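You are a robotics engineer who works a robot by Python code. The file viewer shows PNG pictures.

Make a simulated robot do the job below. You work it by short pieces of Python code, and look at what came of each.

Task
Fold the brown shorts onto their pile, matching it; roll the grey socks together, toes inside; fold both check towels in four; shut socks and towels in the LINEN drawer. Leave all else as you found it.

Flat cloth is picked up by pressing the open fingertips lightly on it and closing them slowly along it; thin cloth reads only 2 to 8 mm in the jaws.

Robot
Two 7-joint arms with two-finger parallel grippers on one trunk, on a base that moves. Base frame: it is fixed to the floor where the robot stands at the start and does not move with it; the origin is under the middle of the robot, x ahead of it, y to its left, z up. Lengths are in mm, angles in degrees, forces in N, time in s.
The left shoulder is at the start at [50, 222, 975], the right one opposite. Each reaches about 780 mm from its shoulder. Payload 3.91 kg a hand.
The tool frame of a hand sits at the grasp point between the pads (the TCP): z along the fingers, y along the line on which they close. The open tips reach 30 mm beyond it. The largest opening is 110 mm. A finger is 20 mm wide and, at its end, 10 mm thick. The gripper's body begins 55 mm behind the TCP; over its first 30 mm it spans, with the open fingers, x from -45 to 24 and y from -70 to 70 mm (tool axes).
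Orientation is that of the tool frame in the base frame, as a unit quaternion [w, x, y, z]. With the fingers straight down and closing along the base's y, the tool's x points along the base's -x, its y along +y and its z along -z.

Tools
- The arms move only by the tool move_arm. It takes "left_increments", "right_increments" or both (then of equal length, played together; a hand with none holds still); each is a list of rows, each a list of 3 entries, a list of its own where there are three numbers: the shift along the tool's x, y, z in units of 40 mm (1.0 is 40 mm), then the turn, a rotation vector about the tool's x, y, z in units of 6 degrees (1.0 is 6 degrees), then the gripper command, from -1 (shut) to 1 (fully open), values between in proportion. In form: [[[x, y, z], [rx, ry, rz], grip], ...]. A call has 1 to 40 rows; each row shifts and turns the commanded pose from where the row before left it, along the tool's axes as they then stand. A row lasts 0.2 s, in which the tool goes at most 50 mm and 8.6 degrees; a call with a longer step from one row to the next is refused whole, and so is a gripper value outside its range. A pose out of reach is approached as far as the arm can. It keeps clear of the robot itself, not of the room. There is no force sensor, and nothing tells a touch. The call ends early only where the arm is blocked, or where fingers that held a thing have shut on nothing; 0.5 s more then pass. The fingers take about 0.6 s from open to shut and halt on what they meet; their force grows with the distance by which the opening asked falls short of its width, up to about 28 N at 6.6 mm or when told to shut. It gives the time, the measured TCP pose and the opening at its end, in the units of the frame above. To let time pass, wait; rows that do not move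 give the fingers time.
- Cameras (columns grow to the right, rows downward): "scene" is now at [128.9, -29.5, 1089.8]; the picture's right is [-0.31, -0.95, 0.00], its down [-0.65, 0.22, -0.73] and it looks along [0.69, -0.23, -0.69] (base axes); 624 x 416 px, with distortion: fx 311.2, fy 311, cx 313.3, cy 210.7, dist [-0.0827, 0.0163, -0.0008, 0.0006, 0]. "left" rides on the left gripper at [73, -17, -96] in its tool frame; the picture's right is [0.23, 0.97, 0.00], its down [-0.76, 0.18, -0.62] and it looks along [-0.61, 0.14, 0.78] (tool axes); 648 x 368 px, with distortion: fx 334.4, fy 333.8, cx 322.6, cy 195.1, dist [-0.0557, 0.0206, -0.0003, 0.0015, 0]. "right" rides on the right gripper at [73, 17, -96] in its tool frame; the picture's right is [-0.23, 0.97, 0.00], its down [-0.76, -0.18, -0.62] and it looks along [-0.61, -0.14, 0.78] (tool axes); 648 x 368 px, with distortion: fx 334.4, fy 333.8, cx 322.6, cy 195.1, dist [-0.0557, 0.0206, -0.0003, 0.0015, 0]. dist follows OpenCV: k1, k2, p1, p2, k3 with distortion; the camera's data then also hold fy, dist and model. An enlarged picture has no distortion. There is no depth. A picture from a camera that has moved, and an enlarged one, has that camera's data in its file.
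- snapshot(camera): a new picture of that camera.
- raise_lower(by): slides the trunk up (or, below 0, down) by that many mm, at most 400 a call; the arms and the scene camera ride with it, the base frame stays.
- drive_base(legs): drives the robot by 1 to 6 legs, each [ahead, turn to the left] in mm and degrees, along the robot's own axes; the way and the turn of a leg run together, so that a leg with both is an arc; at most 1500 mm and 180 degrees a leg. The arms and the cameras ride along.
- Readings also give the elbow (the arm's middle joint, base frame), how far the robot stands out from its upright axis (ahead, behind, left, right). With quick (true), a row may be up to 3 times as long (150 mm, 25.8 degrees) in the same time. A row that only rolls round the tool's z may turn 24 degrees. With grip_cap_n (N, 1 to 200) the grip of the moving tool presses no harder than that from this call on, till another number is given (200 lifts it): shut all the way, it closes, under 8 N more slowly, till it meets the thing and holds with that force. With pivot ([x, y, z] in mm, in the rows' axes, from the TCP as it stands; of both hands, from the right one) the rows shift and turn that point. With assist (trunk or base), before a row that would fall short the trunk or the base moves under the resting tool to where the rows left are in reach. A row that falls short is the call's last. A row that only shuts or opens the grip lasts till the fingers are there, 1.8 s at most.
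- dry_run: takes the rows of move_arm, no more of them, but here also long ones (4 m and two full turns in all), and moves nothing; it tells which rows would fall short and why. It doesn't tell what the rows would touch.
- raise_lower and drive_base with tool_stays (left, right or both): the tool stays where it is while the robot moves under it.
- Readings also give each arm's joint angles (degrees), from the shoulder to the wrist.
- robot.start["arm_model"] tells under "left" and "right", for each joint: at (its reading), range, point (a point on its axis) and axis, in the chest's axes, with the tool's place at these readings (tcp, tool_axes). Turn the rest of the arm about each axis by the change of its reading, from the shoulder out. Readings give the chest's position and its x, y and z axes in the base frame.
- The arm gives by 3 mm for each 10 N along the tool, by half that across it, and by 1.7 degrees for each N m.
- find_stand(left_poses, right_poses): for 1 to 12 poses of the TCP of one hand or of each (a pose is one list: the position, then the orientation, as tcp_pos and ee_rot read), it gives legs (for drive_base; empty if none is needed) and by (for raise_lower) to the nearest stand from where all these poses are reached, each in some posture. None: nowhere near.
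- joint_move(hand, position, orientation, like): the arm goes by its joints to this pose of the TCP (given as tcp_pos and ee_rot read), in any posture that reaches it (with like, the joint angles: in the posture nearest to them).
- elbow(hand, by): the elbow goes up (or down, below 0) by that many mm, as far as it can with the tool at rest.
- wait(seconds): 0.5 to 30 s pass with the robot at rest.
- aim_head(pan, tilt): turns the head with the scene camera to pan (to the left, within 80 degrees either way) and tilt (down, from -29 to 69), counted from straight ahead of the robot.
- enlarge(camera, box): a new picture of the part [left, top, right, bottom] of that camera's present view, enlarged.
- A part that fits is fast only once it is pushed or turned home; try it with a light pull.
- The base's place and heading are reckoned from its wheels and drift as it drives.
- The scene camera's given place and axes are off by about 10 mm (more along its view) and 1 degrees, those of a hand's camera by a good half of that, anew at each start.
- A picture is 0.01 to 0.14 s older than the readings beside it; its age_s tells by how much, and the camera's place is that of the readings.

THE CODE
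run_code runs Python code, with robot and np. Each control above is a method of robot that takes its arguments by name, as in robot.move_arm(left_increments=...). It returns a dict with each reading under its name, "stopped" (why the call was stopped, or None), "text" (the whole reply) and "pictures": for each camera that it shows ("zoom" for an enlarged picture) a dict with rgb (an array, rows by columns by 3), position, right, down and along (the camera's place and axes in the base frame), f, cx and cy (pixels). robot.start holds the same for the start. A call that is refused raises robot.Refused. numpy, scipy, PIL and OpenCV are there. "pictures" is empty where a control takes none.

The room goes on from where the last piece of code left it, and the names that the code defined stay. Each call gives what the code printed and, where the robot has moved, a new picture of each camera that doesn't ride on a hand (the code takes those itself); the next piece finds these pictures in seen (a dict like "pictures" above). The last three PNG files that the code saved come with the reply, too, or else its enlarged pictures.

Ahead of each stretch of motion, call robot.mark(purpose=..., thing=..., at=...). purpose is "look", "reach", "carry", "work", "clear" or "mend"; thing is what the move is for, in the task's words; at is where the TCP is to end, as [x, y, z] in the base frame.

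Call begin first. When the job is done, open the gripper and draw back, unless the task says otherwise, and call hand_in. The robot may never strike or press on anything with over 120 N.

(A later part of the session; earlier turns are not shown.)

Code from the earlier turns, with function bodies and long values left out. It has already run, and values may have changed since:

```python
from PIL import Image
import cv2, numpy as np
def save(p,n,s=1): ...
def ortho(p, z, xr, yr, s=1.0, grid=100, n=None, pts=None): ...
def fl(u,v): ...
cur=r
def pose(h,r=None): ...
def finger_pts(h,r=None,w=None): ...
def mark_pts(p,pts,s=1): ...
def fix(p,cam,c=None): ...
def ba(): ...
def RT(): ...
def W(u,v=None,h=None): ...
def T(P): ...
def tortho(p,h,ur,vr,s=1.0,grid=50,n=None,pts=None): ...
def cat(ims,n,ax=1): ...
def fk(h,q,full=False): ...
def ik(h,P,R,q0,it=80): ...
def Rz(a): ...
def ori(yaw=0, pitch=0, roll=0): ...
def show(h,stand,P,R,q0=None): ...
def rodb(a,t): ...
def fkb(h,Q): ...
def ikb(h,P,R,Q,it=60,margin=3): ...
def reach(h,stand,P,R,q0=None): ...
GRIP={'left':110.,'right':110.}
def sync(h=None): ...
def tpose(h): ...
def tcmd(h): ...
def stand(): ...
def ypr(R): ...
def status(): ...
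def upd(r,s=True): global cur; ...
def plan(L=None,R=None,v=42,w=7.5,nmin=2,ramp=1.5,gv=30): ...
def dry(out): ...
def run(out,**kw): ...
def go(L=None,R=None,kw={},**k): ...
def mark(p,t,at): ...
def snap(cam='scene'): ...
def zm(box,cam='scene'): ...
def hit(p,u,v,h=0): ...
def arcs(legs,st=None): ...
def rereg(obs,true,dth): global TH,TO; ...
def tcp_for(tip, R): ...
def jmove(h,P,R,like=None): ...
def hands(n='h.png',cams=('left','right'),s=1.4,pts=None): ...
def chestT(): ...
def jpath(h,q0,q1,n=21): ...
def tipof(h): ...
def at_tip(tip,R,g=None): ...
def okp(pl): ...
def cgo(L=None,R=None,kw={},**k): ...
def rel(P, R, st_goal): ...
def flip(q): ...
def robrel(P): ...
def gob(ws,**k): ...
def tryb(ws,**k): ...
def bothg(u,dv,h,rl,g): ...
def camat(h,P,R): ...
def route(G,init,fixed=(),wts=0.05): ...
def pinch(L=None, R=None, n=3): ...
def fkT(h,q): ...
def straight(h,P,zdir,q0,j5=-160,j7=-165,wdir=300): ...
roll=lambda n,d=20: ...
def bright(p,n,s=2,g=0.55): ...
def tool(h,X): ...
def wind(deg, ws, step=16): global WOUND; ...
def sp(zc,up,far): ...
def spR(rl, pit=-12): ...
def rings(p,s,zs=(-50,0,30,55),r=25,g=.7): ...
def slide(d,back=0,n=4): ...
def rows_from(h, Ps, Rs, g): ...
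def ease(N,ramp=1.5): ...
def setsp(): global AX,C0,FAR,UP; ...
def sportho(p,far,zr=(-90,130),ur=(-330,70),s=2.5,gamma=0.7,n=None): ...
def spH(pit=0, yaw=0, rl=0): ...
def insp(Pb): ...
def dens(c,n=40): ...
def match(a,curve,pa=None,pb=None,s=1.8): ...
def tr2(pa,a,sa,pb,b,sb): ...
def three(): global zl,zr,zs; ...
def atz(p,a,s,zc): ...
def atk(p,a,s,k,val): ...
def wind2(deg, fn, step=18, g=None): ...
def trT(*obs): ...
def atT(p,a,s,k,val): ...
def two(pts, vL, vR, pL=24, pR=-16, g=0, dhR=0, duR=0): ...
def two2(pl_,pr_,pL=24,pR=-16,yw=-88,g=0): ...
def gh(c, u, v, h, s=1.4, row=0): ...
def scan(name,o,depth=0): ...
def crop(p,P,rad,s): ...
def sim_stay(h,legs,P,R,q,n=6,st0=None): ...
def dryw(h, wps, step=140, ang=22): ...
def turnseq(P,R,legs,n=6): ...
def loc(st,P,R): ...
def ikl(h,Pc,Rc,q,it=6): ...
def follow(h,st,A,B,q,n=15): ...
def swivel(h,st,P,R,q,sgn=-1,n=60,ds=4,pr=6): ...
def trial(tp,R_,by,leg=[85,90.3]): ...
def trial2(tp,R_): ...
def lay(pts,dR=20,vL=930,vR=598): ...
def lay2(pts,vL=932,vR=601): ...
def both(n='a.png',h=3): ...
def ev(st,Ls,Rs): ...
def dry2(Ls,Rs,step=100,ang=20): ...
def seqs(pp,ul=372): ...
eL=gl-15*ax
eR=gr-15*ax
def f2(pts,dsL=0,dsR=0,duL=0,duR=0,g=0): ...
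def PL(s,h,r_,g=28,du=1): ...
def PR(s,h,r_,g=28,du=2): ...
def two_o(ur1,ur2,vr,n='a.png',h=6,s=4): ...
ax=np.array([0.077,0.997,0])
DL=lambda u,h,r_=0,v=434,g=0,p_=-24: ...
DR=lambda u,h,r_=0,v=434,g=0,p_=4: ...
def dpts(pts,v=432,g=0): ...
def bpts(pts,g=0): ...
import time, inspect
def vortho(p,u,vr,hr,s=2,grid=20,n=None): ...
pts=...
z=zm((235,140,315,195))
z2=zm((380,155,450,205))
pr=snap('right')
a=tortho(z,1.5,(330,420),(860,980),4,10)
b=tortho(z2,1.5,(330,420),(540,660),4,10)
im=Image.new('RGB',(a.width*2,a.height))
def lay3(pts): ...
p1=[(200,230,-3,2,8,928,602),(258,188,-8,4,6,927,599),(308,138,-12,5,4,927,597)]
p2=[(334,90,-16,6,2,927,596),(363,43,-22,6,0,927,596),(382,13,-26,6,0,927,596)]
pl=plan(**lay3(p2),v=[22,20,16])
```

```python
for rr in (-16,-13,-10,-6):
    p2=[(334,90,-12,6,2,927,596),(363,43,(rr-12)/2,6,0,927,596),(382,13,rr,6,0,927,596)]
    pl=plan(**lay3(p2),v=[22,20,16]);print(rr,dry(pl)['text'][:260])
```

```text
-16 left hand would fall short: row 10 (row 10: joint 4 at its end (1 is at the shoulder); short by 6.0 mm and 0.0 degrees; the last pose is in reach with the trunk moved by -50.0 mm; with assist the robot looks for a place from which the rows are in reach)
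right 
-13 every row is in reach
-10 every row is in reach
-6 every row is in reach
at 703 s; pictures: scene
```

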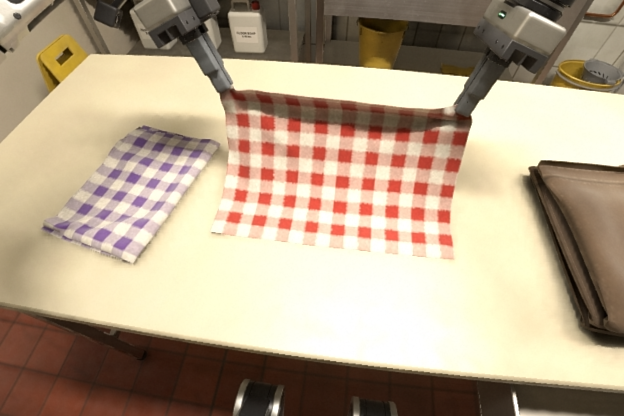

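```python
p2=[(334,90,-12,6,2,927,596),(363,43,-11,6,0,927,596),(382,13,-10,6,0,927,596)]
pl=plan(**lay3(p2),v=[22,20,16])
if okp(pl):
    run(pl);status();print(tipof('left'),tipof('right'))
    p=snap('scene');save(p,'a.png',2)
    ps=hands('h.png',s=1.5)
    tortho(p,3,(100,450),(540,1000),2.4,20,n='c.png')
```

```text
t 705.0 stand [-201.7, 753.4, -1.2, 1122.0] stopped: None
  left [385.9 939.9  38.6] ypr [-88.05  23.76 -10.56] w 1.7 cmd-meas [ 0.43 -0.54  1.39] q [ 74.  20. -64.  33.  90. -92. -75.] el [ 129.5  1053.62  230.  ]
  right [381.1  587.94  41.5 ] ypr [-89.68 -16.25 -10.05] w 1.7 cmd-meas [-0.09 -0.21 -0.1 ] q [ 84.  12. -96.  29. -68.  86. -76.] el [133.69 479.22 266.  ]
[381.28 927.65  11.61] [376.02 596.3   13.14]
at 705 s; pictures: scene, a.png, h.png, c.png
```

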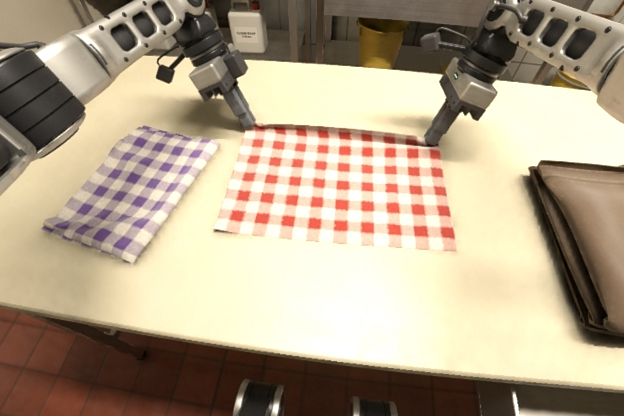

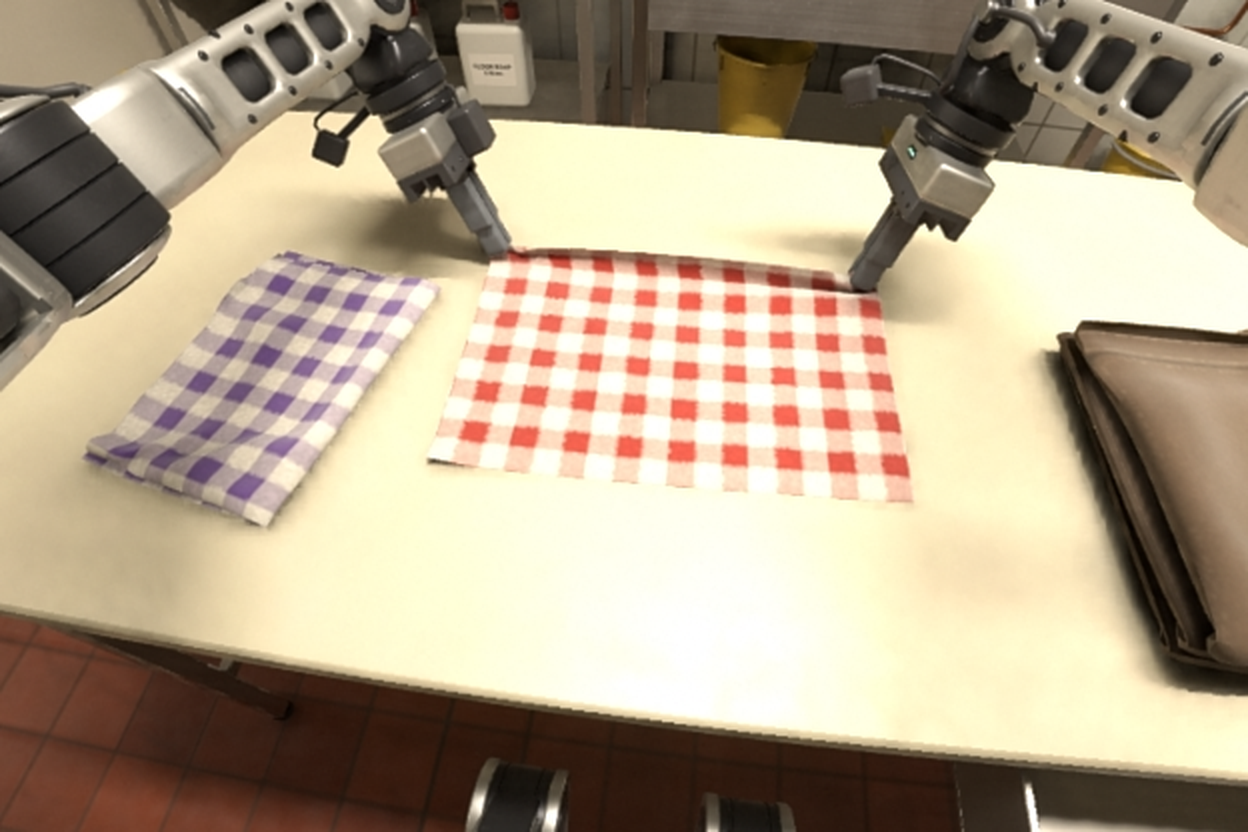

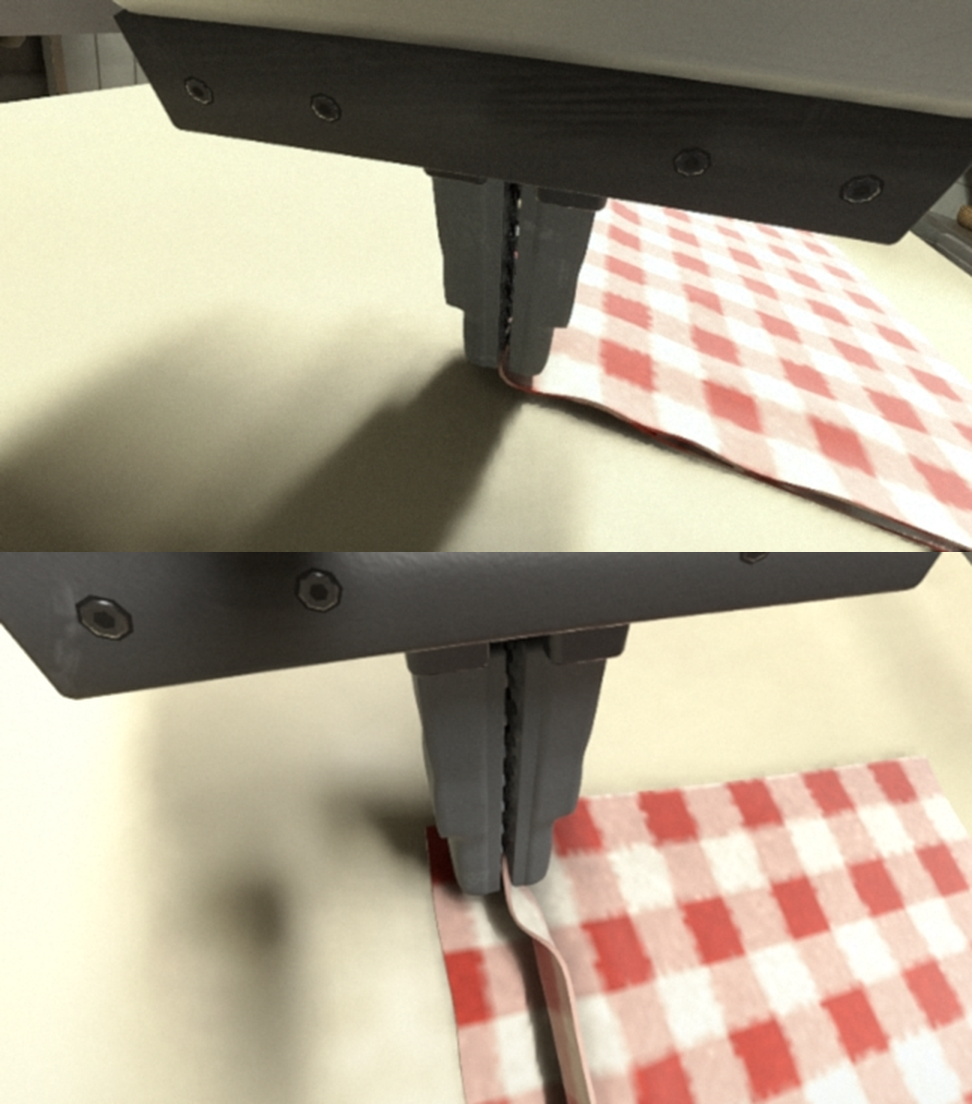

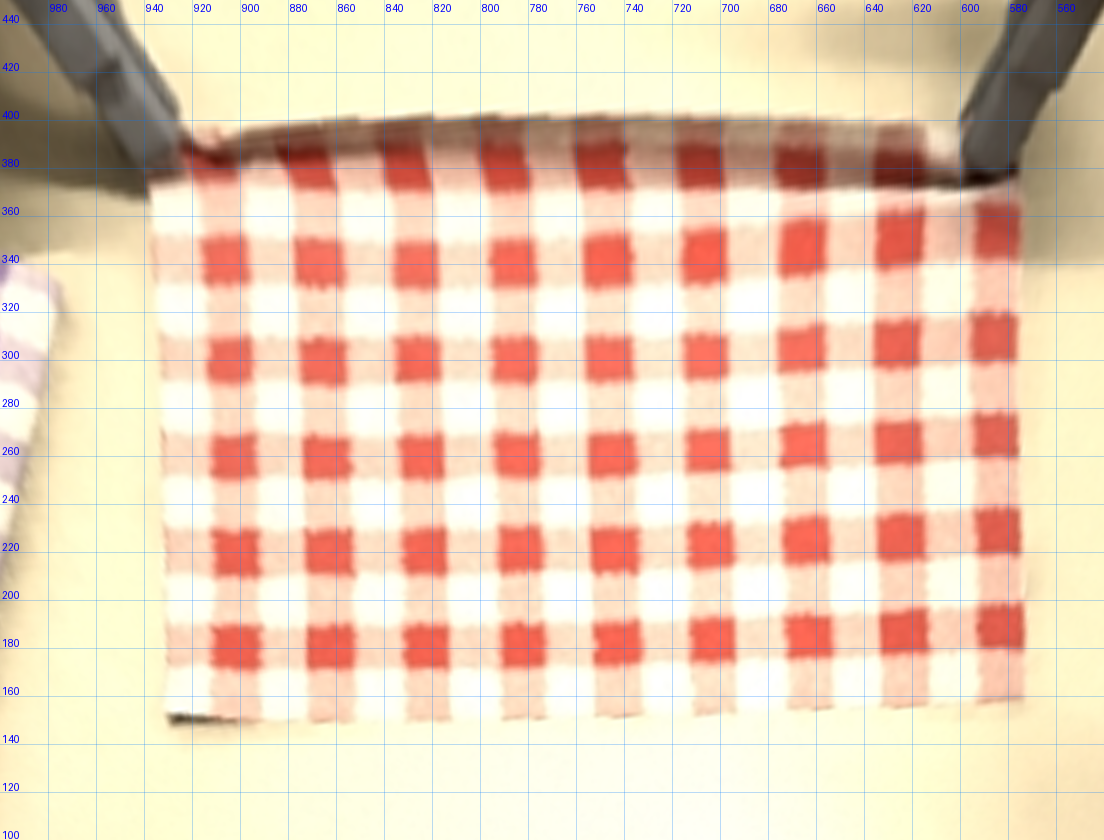

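```python
tortho(ps['right'],1.5,(280,440),(550,670),5,10,n='c.png')
z=zm((235,105,455,165)); save(z,'z.png',1.8)
```

```text
at 705 s; pictures: c.png, z.png
```

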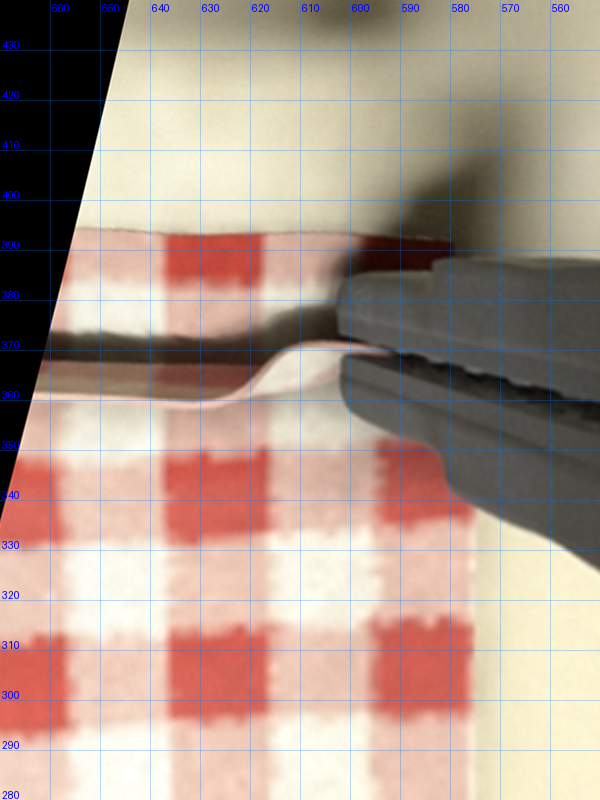

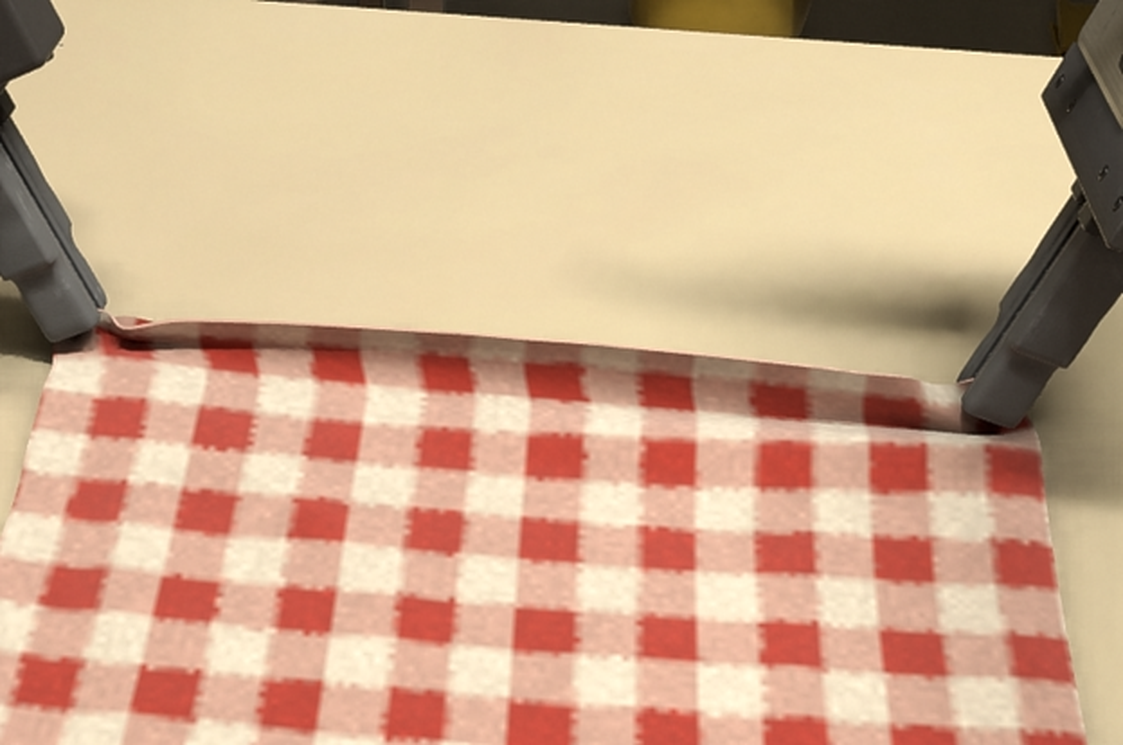

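```python
def S(u,h,r_,g,du=4,dh=-1): return at_tip((u,927,h),ori(-88,24,r_),g),at_tip((u-du,597,h+dh),ori(-90,-16,r_),g)
w_=[S(390,13.5,-6,14),S(404,13,0,22),S(420,13.5,3,22),S(430,34,4,26)]
pl=plan(L=[a for a,b in w_],R=[b for a,b in w_],v=[10,12,14,20],gv=9,ramp=1)
if okp(pl):
    mark('clear','red check towel',(430,762,64))
    run(pl);status()
    p=snap('scene');save(p,'a.png',2)
    ps=hands('h.png',s=1.5)
    tortho(p,3,(100,450),(540,1000),2.4,20,n='c.png')
```

```text
t 706.9 stand [-201.7, 753.4, -1.2, 1122.0] stopped: None
  left [427.3  940.26  60.5 ] ypr [-88.05  23.65   3.57] w 24.8 cmd-meas [ 0.37 -1.14  0.84] q [ 75.  22. -62.  37.  86. -82. -78.] el [ 129.06 1061.67  236.  ]
  right [424.18 588.    61.5 ] ypr [-89.87 -15.93   3.76] w 26.7 cmd-meas [-0.19  0.73  0.27] q [ 86.  14. -96.  32. -72.  75. -76.] el [133.32 470.01 278.  ]
at 707 s; pictures: scene, a.png, h.png, c.png
```

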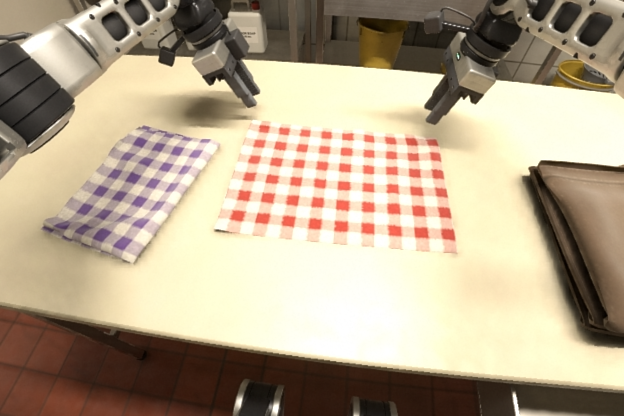

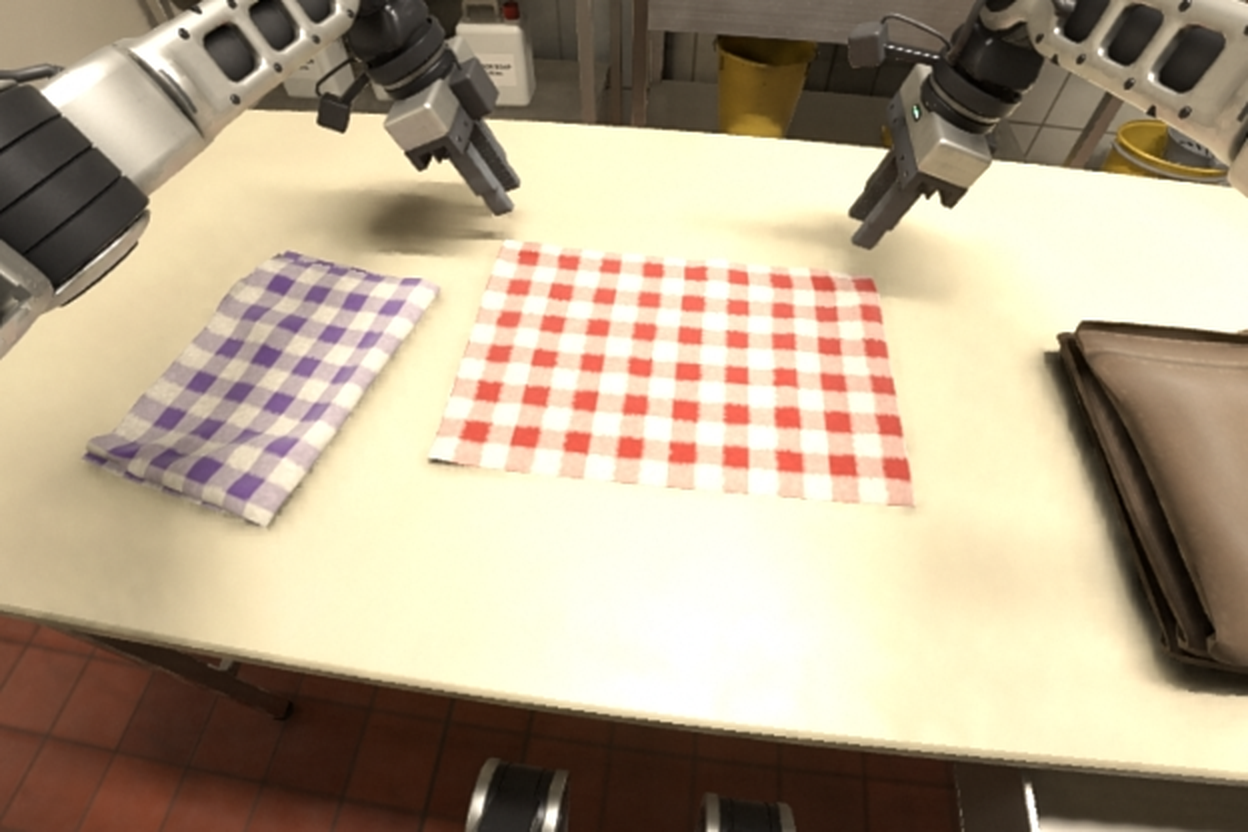

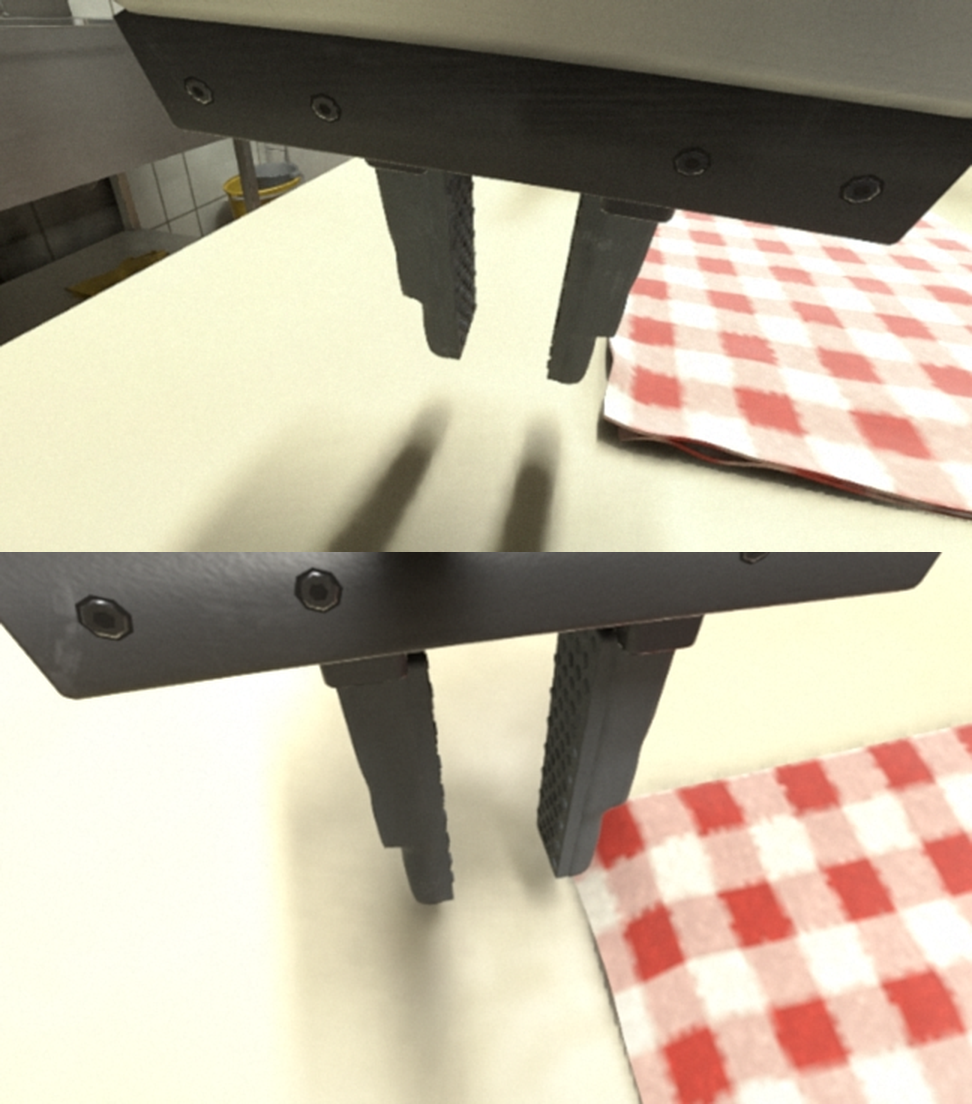

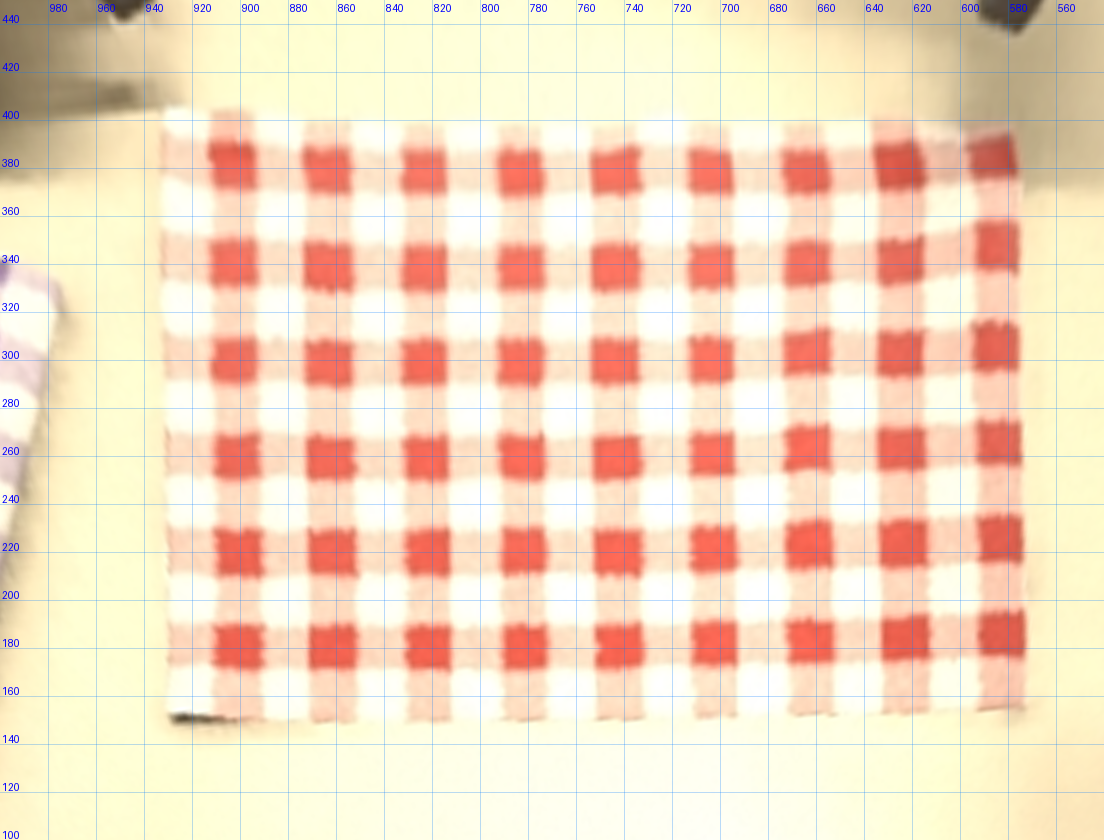

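```python
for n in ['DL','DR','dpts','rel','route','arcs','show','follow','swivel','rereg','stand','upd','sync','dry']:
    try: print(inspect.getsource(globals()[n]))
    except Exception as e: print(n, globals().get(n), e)
print(T(np.array([0,0,0.])))
am=robot.start['arm_model']
for h in ('left','right'):
    print(h,[ (j['range']) for j in am[h]['joints']] if 'joints' in am[h] else am[h])
print({k:(v if not isinstance(v,(dict,str)) else '..') for k,v in cur.items() if k!='pictures'})
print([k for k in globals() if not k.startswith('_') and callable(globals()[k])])
```

```text
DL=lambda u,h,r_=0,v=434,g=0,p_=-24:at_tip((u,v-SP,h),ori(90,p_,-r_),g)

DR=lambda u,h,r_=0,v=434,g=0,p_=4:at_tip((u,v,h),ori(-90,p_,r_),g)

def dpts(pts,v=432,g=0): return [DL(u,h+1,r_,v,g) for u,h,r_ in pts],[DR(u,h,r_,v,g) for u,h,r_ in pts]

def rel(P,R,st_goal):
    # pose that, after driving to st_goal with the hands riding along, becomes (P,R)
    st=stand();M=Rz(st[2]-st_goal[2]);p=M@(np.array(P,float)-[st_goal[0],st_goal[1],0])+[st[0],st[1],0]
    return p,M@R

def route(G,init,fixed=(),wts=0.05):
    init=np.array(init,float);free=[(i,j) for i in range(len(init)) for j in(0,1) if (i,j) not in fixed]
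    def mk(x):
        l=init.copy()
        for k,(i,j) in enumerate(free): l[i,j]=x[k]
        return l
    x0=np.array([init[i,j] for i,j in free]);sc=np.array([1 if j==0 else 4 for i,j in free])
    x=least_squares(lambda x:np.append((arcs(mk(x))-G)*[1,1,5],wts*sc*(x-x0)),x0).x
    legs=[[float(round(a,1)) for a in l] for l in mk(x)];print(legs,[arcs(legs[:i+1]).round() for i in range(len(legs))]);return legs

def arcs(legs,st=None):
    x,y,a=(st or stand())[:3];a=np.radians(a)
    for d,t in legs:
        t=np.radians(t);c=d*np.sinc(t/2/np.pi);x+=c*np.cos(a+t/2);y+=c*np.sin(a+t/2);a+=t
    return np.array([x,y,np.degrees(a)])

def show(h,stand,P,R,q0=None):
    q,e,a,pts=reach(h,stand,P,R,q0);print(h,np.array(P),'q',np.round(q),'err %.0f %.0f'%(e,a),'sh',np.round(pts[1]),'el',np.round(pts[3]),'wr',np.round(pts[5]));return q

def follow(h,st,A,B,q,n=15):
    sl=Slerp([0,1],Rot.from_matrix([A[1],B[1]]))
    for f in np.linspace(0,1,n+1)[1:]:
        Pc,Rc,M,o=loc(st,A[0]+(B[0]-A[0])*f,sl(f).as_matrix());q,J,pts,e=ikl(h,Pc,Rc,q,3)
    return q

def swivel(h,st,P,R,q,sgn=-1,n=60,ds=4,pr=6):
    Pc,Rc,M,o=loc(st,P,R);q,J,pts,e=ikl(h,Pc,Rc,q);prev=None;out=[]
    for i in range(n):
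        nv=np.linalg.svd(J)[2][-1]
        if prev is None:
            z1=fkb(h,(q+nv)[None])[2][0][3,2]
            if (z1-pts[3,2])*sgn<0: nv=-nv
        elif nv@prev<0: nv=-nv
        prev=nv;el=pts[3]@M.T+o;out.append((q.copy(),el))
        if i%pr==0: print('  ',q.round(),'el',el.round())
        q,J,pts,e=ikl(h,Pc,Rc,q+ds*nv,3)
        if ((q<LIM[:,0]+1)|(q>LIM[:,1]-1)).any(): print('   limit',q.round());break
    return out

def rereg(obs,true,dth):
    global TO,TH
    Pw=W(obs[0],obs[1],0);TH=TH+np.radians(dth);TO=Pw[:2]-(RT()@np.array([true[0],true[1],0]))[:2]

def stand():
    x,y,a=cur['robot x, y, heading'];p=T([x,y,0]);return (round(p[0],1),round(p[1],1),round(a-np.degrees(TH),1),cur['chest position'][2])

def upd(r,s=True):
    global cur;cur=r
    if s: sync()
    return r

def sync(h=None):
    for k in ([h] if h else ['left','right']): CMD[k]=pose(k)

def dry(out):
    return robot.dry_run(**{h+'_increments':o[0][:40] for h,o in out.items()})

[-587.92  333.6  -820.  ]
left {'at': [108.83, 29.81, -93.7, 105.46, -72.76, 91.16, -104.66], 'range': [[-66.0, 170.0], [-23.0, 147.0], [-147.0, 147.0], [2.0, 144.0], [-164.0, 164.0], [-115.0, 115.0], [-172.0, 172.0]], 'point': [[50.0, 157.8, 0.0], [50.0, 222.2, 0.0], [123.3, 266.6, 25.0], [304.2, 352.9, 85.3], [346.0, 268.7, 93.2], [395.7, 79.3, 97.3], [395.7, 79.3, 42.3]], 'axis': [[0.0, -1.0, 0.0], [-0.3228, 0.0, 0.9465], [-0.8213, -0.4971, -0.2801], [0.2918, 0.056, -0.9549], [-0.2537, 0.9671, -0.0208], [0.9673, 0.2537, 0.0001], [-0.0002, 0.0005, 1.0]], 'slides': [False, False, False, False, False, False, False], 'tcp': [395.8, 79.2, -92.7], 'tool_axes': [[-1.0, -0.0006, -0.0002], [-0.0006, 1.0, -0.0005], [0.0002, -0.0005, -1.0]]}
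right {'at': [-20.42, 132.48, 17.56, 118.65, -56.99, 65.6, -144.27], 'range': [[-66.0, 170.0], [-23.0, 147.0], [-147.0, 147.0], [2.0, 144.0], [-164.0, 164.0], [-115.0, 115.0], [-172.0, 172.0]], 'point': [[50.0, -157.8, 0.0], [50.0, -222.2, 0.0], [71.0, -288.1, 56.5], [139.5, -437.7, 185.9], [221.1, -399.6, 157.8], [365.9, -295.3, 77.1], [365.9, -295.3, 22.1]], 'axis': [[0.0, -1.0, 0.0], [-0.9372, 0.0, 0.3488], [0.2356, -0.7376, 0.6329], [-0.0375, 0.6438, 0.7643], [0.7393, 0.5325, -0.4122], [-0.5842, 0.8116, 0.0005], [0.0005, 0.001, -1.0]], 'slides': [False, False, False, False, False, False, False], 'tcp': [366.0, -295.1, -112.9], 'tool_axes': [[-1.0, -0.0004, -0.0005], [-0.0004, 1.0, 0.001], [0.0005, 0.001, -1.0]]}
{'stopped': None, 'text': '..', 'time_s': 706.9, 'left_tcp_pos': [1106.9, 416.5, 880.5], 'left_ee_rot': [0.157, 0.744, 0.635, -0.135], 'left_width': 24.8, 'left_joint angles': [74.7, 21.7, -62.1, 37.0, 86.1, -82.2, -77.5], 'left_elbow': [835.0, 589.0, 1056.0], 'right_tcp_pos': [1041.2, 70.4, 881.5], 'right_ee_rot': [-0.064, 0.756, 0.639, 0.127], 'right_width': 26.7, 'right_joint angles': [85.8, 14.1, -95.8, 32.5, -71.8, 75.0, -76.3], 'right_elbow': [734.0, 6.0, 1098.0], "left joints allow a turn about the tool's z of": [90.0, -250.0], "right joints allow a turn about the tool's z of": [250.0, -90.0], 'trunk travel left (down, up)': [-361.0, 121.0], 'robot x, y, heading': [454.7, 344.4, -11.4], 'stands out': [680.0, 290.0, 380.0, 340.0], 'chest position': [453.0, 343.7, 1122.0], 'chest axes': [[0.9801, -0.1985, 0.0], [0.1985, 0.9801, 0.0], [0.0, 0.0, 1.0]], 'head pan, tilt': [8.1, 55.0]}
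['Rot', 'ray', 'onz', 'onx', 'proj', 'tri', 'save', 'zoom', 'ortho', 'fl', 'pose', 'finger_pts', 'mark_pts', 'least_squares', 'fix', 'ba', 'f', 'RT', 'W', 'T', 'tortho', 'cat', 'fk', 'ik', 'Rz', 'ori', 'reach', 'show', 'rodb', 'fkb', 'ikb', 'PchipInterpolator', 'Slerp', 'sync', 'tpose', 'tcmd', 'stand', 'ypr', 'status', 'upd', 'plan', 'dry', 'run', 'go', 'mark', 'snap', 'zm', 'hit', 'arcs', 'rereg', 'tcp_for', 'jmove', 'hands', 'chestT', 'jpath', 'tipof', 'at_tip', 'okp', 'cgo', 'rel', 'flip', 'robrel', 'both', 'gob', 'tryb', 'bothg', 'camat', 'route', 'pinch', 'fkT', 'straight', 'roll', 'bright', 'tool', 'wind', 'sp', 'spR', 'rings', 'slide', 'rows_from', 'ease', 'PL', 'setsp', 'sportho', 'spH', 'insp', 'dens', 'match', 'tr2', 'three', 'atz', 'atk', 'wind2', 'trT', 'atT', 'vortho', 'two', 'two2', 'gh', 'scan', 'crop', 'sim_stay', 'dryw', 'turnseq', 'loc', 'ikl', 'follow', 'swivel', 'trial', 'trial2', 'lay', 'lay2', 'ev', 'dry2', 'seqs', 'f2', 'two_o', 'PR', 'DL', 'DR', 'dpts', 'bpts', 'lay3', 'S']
at 707 s; pictures: none, as the robot has not moved
```

```python
print(eL,eR,ax)
ax=np.array([0,1.,0]);eL=np.array([376,577.5,0]);eR=np.array([172,576,0])
def GL(s,h,g=42,r_=-3.5,p_=-34,du=0): return at_tip(eL+s*ax+[du,0,h],ori(180,p_,r_),g)
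def GR(s,h,g=42,r_=3.5,p_=12,du=0): return at_tip(eR+s*ax+[du,0,h],ori(0,p_,r_),g)
Lw=[at_tip((425,880,60),ori(255,14,4),30),at_tip((405,760,70),ori(220,-10,2),36),at_tip((385,650,55),ori(190,-28,-2),42),GL(15,36)]
Rw=[at_tip((370,594,55),ori(-70,-10,4),30),at_tip((270,590,62),ori(-35,0,4),36),at_tip((195,590,50),ori(-8,9,3.5),42),GR(15,34)]
pl=plan(L=Lw,R=Rw,v=36);print(len(pl['left'][0]),dry(pl)['text'])
F=[(53,46,0,-32),(118,110,4,-28),(172,152,8,-26),(224,116,12,-24),(286,66,16,-24),(304,41,18,-24),(318,15,20,-24)]
def f2(pts,dsL=0,dsR=0,duL=0,duR=0,g=0):
    L=[at_tip(eL+(s+dsL)*ax+[duL,0,h],ori(180,pl_,r_),g) for s,h,r_,pl_ in pts]
    R=[at_tip(eR+(s+dsR)*ax+[duR,0,h],ori(0,12,-0.3*r_),g) for s,h,r_,pl_ in pts]
    return dict(L=L,R=R)
d=f2(F)
print(dry2(Lw+[GL(15,4.5)]+d['L'],Rw+[GR(15,1.8)]+d['R']))
```

```text
[365.92 589.04   4.  ] [159.92 599.04   0.  ] [0.08 1.   0.  ]
17 every row is in reach
([2, 5, 7, 8, 9, 10, 11, 12, 13, 14, 15, 16], 'left hand would fall short: row 9 (row 9: joint 2 at its end (1 is at the shoulder); short by 24.0 mm and 0.0 degrees; another posture of the arm reaches the last pose; with assist the robot looks for a place from which the rows are in reach)')
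at 707 s; pictures: scene
```

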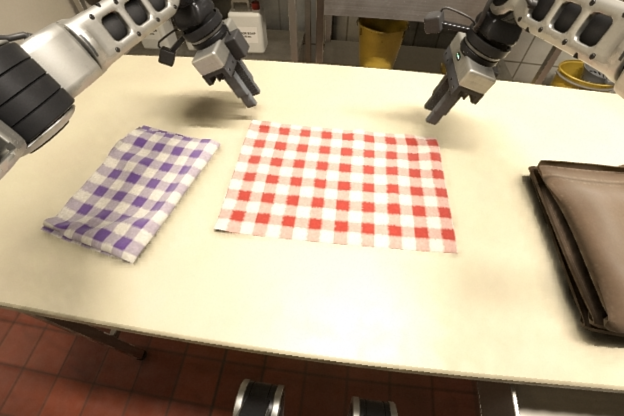

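```python
for p_,yw,r_ in [(-34,180,-3.5),(-30,180,-3.5),(-26,180,-3.5),(-38,180,-3.5),(-34,186,-3.5),(-34,174,-3.5),(-34,180,0)]:
    G=lambda h:at_tip(eL+15*ax+[0,0,h],ori(yw,p_,r_),42)
    pl=plan(L=Lw[:-1]+[G(36),G(4.5)],R=Rw+[GR(15,1.8)],v=[36,36,36,36,12]);print(p_,yw,r_,len(pl['left'][0]),dry(pl)['text'][:200])
```

```text
-34 180 -3.5 19 left hand would fall short: row 16, 18 (row 16: joint 2 at its end (1 is at the shoulder); short by 6.0 mm and 1.0 degrees; the last pose is in reach with the trunk moved by -50.0 mm; with assist the 
-30 180 -3.5 19 left hand would fall short: row 15, 16, 18 (row 15: joint 2 at its end (1 is at the shoulder); short by 6.0 mm and 1.0 degrees; no clear posture reaches the last pose from here; it does with the base 
-26 180 -3.5 19 left hand would fall short: row 15, 16, 18 (row 15: joint 2 at its end (1 is at the shoulder); short by 11.0 mm and 1.0 degrees; no clear posture reaches the last pose from here; it does with the base
-38 180 -3.5 20 every row is in reach
-34 186 -3.5 19 left hand would fall short: row 15, 16, 18 (row 15: joint 2 at its end (1 is at the shoulder); short by 11.0 mm and 1.0 degrees; no clear posture reaches the last pose from here; it does with the base
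-34 174 -3.5 20 every row is in reach
-34 180 0 19 every row is in reach
at 707 s; pictures: scene
```

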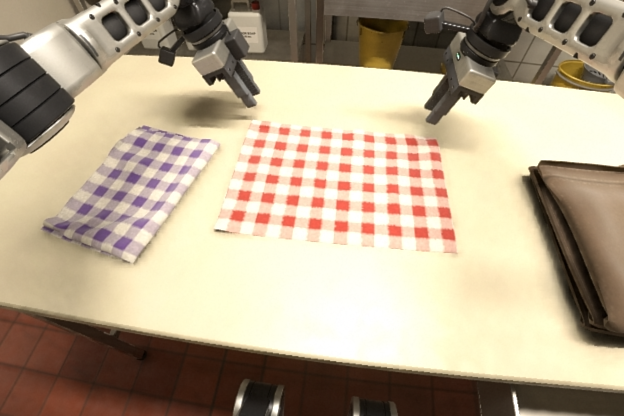

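```python
eL=np.array([378,577.5,0])
def GL(s,h,g=42,r_=-3,p_=-35,du=0): return at_tip(eL+s*ax+[du,0,h],ori(174,p_,r_),g)
Lw=[at_tip((425,880,60),ori(255,14,4),30),at_tip((405,760,70),ori(218,-10,2),36),at_tip((385,650,55),ori(186,-28,-2),42),GL(15,30)]
Rw[-1]=GR(15,28)
t=dry(plan(L=Lw+[GL(15,4.5)],R=Rw+[GR(15,1.8)],v=[36,36,36,36,12]))['text'];print(t[:200])
pl=plan(L=Lw,R=Rw,v=36)
if t.startswith('every') and okp(pl):
    mark('reach','red check towel',eL+[0,15,30])
    run(pl);status()
    p=snap('scene');save(p,'a.png',2)
    two_o((330,420),(130,220),(540,660),n='o.png',h=4,s=5)
    ps=hands('h.png',s=1.5)
```

```text
every row is in reach
t 710.7 stand [-201.7, 753.4, -1.2, 1119.3] stopped: None
  left [360.11 593.29  53.5 ] ypr [174.17 -34.57  -3.34] w 41.2 cmd-meas [ 0.64 -0.27  1.04] q [  81.  -20.  -97.   44.   54.  -68. -112.] el [118.   847.29 255.  ]
  right [165.65 588.03  57.9 ] ypr [ 0.1  11.91  3.49] w 41.9 cmd-meas [ 0.11  1.17 -0.61] q [  97.   50. -110.  128. -107.   70. -100.] el [ 43.43 309.47 317.  ]
at 711 s; pictures: scene, a.png, o.png, h.png
```

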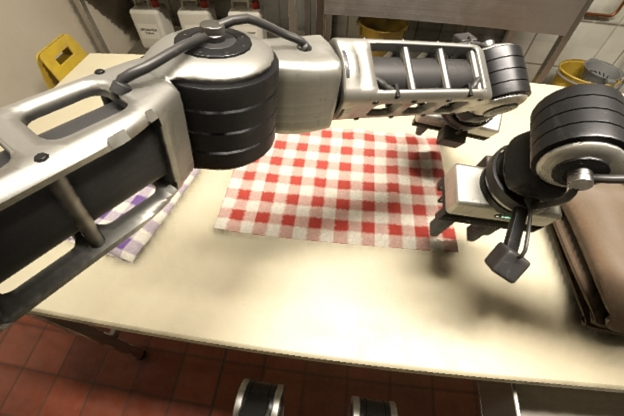

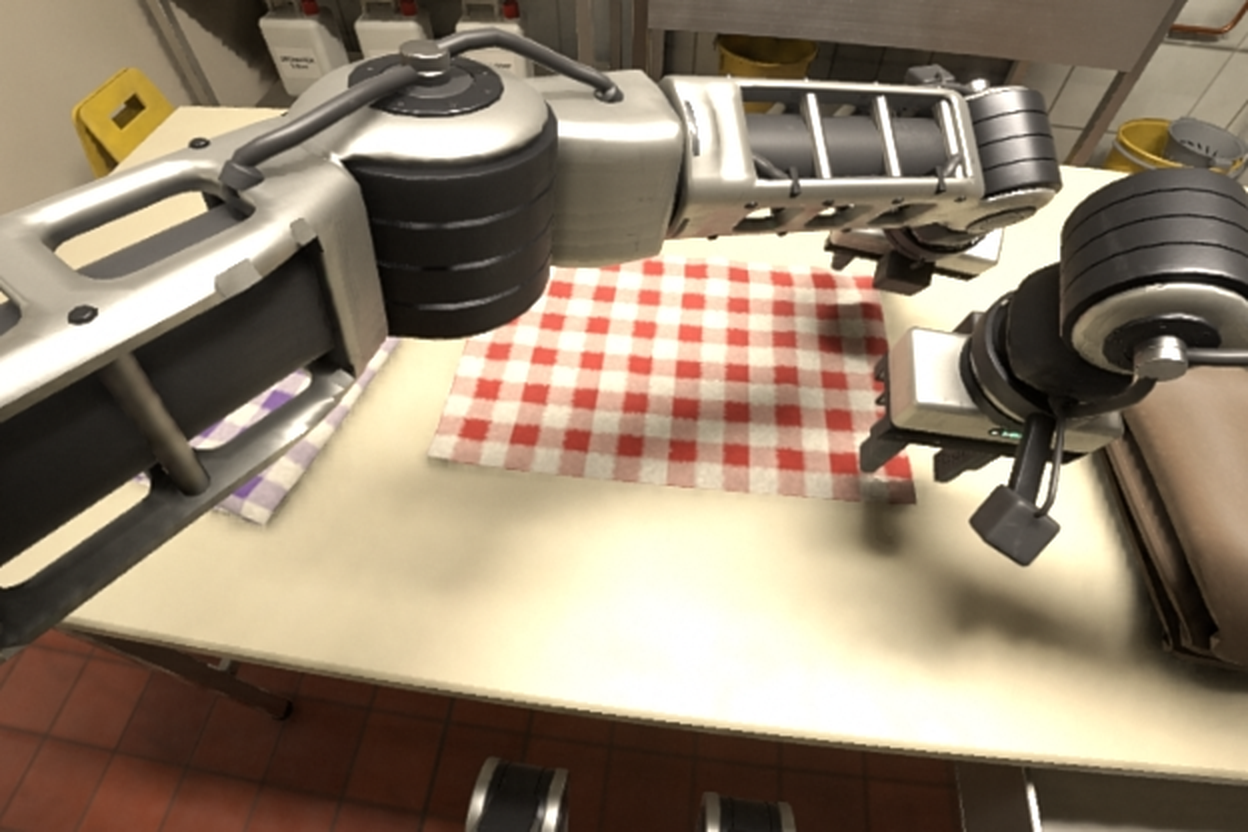

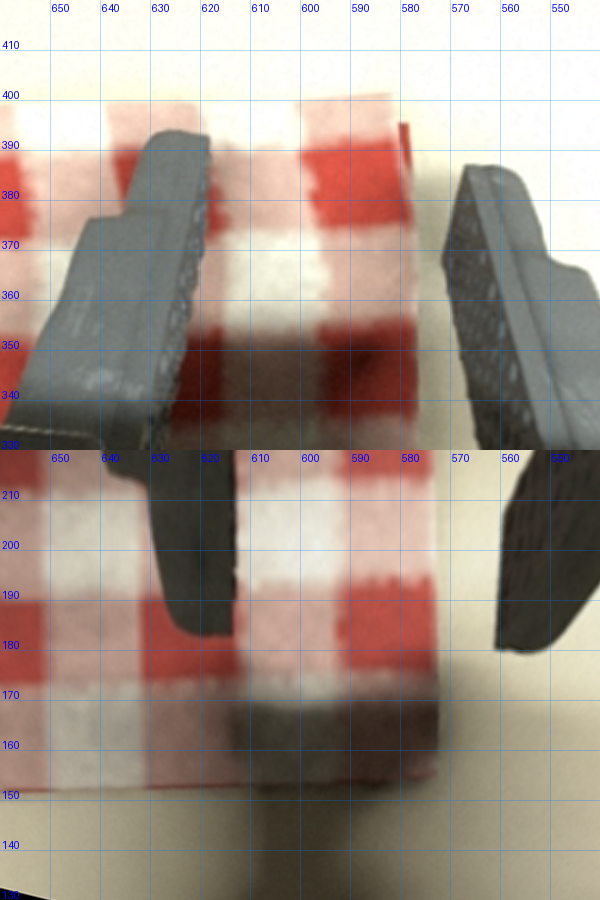

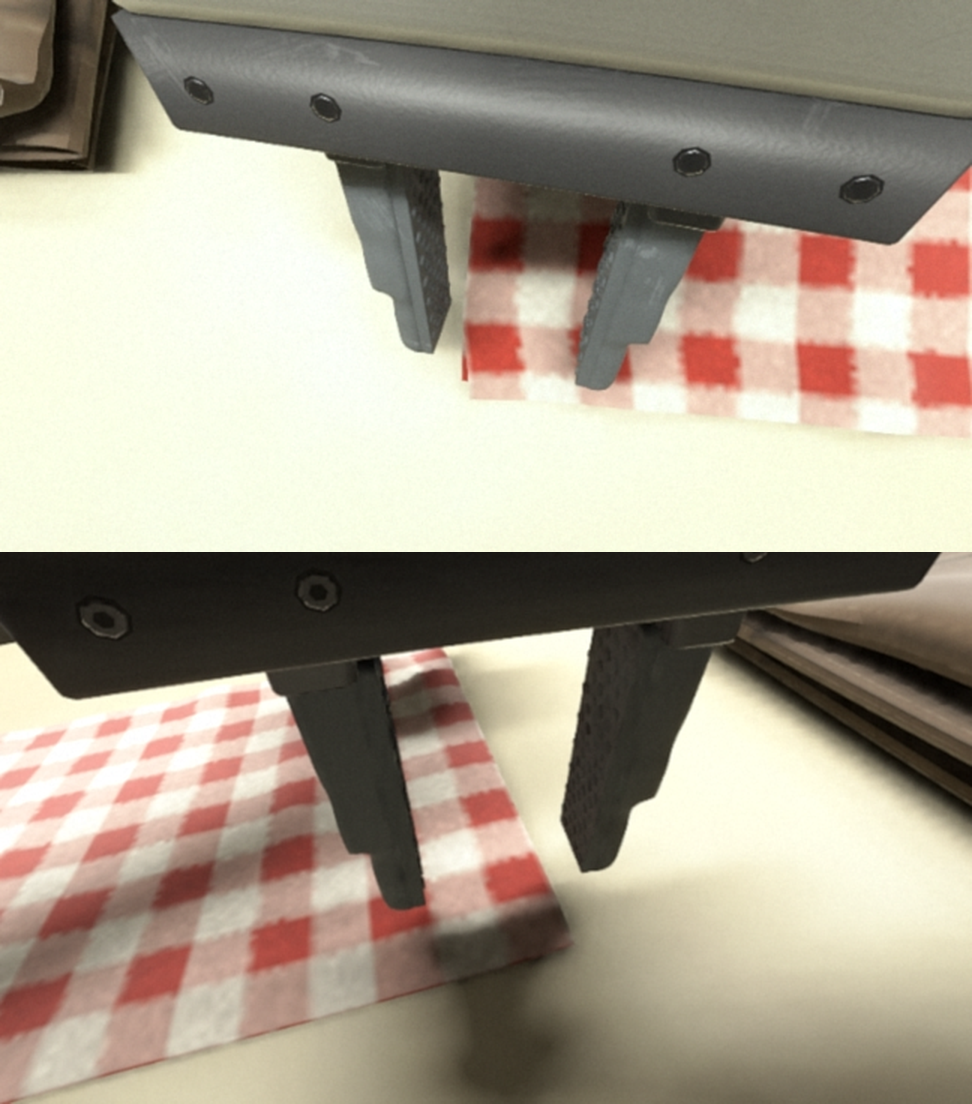

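```python
eL=np.array([379,577,0]);eR=np.array([173,572.8,0])
pl=plan(L=[GL(15,14),GL(15,4.6)],R=[GR(15,12),GR(15,1.8)],v=[16,9])
if okp(pl):
    run(pl);print(tipof('left'),tipof('right'))
    pinch(L=12*ax,R=12*ax,n=5);status()
    ps=hands('h.png',s=1.5)
```

```text
[378.95 593.03   6.95] [172.59 586.55   3.91]
t 713.3 stand [-201.7, 753.4, -1.3, 1119.2] stopped: None
  left [360.93 604.52  31.8 ] ypr [173.94 -35.09  -3.  ] w 6.6 cmd-meas [ 0.82  0.   -2.66] q [  79.  -18.  -99.   46.   51.  -67. -110.] el [120.96 859.01 243.  ]
  right [166.59 597.45  33.  ] ypr [ 0.31 11.82  3.34] w 6.9 cmd-meas [ 0.17  0.56 -1.91] q [  93.   47. -111.  126. -111.   68.  -98.] el [ 54.62 320.63 304.  ]
at 713 s; pictures: scene, h.png
```

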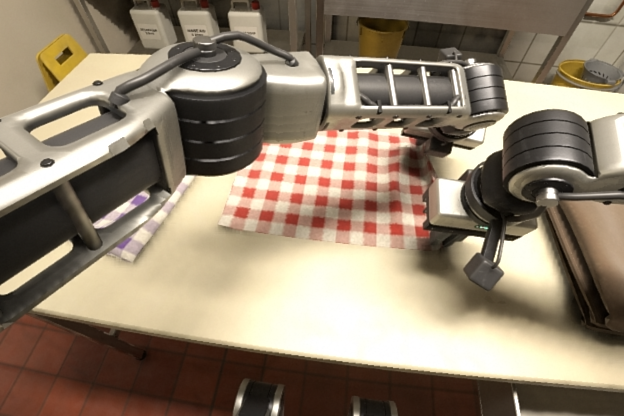

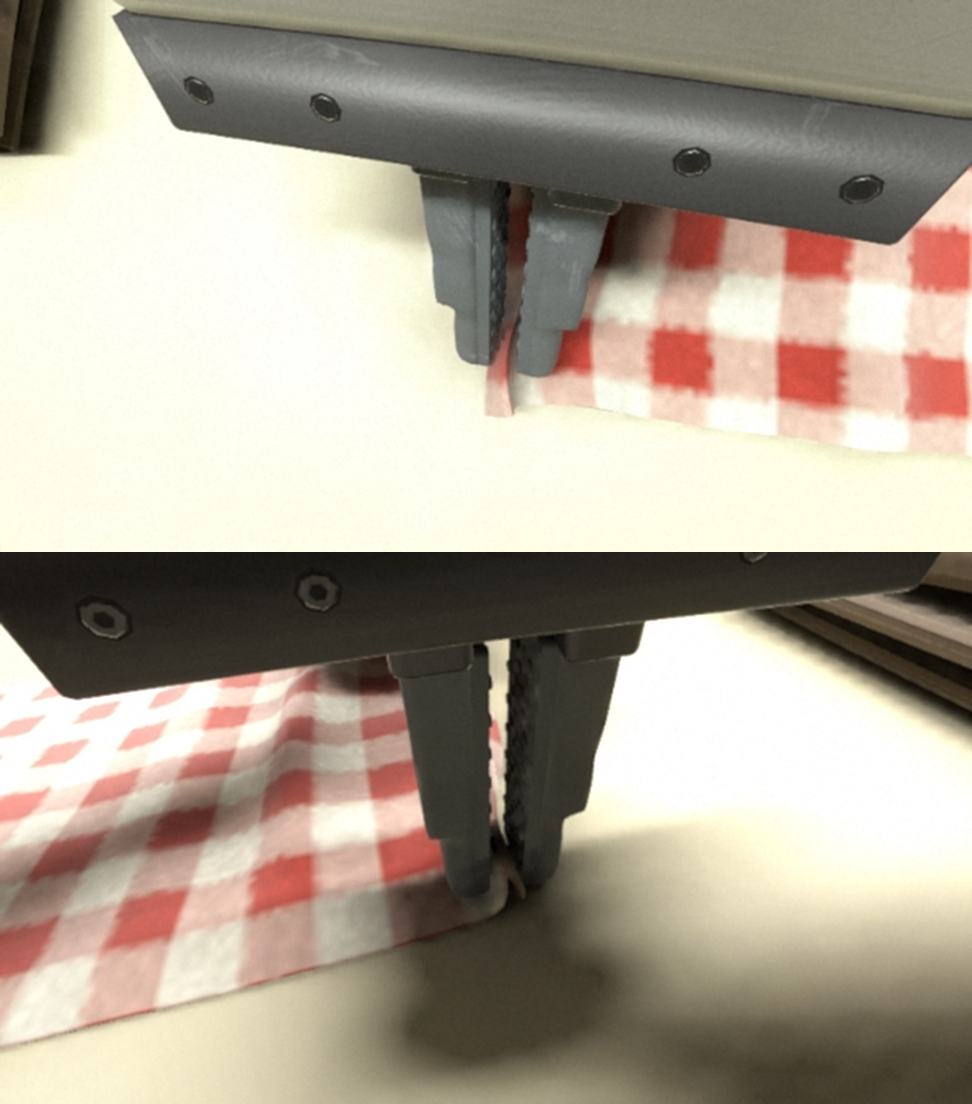

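```python
def f2(pts,dsL=0,dsR=0,duL=0,duR=0,g=0):
    L=[at_tip(eL+(s+dsL)*ax+[duL,0,h],ori(174+6*min(1,s/170),pl_,r_),g) for s,h,r_,pl_ in pts]
    R=[at_tip(eR+(s+dsR)*ax+[duR,0,h],ori(0,12,-0.3*r_),g) for s,h,r_,pl_ in pts]
    return dict(L=L,R=R)
pl=plan(**f2([(33,18,-2,-35),(53,46,0,-33)]),v=16)
if okp(pl):
    mark('work','red check towel',eL+[0,318,45])
    run(pl);status()
    ps=hands('h.png',s=1.5)
    z=zm((270,160,400,260),'left');im=Image.fromarray(z['rgb'][::-1,::-1]);im.save('z.png')
```

```text
t 715.3 stand [-201.7, 753.4, -1.3, 1118.8] stopped: None
  left [362.62 631.14  69.5 ] ypr [176.12 -32.73  -0.44] w 3.6 cmd-meas [0.08 0.04 1.66] q [  84.  -10.  -96.   57.   56.  -71. -108.] el [137.73 895.57 267.  ]
  right [166.78 624.52  76.  ] ypr [ 0.23 11.85  0.23] w 6.9 cmd-meas [-0.02  1.28 -0.66] q [  99.   40. -108.  126. -103.   75.  -94.] el [ 77.1  348.07 331.  ]
at 715 s; pictures: scene, h.png, z.png
```

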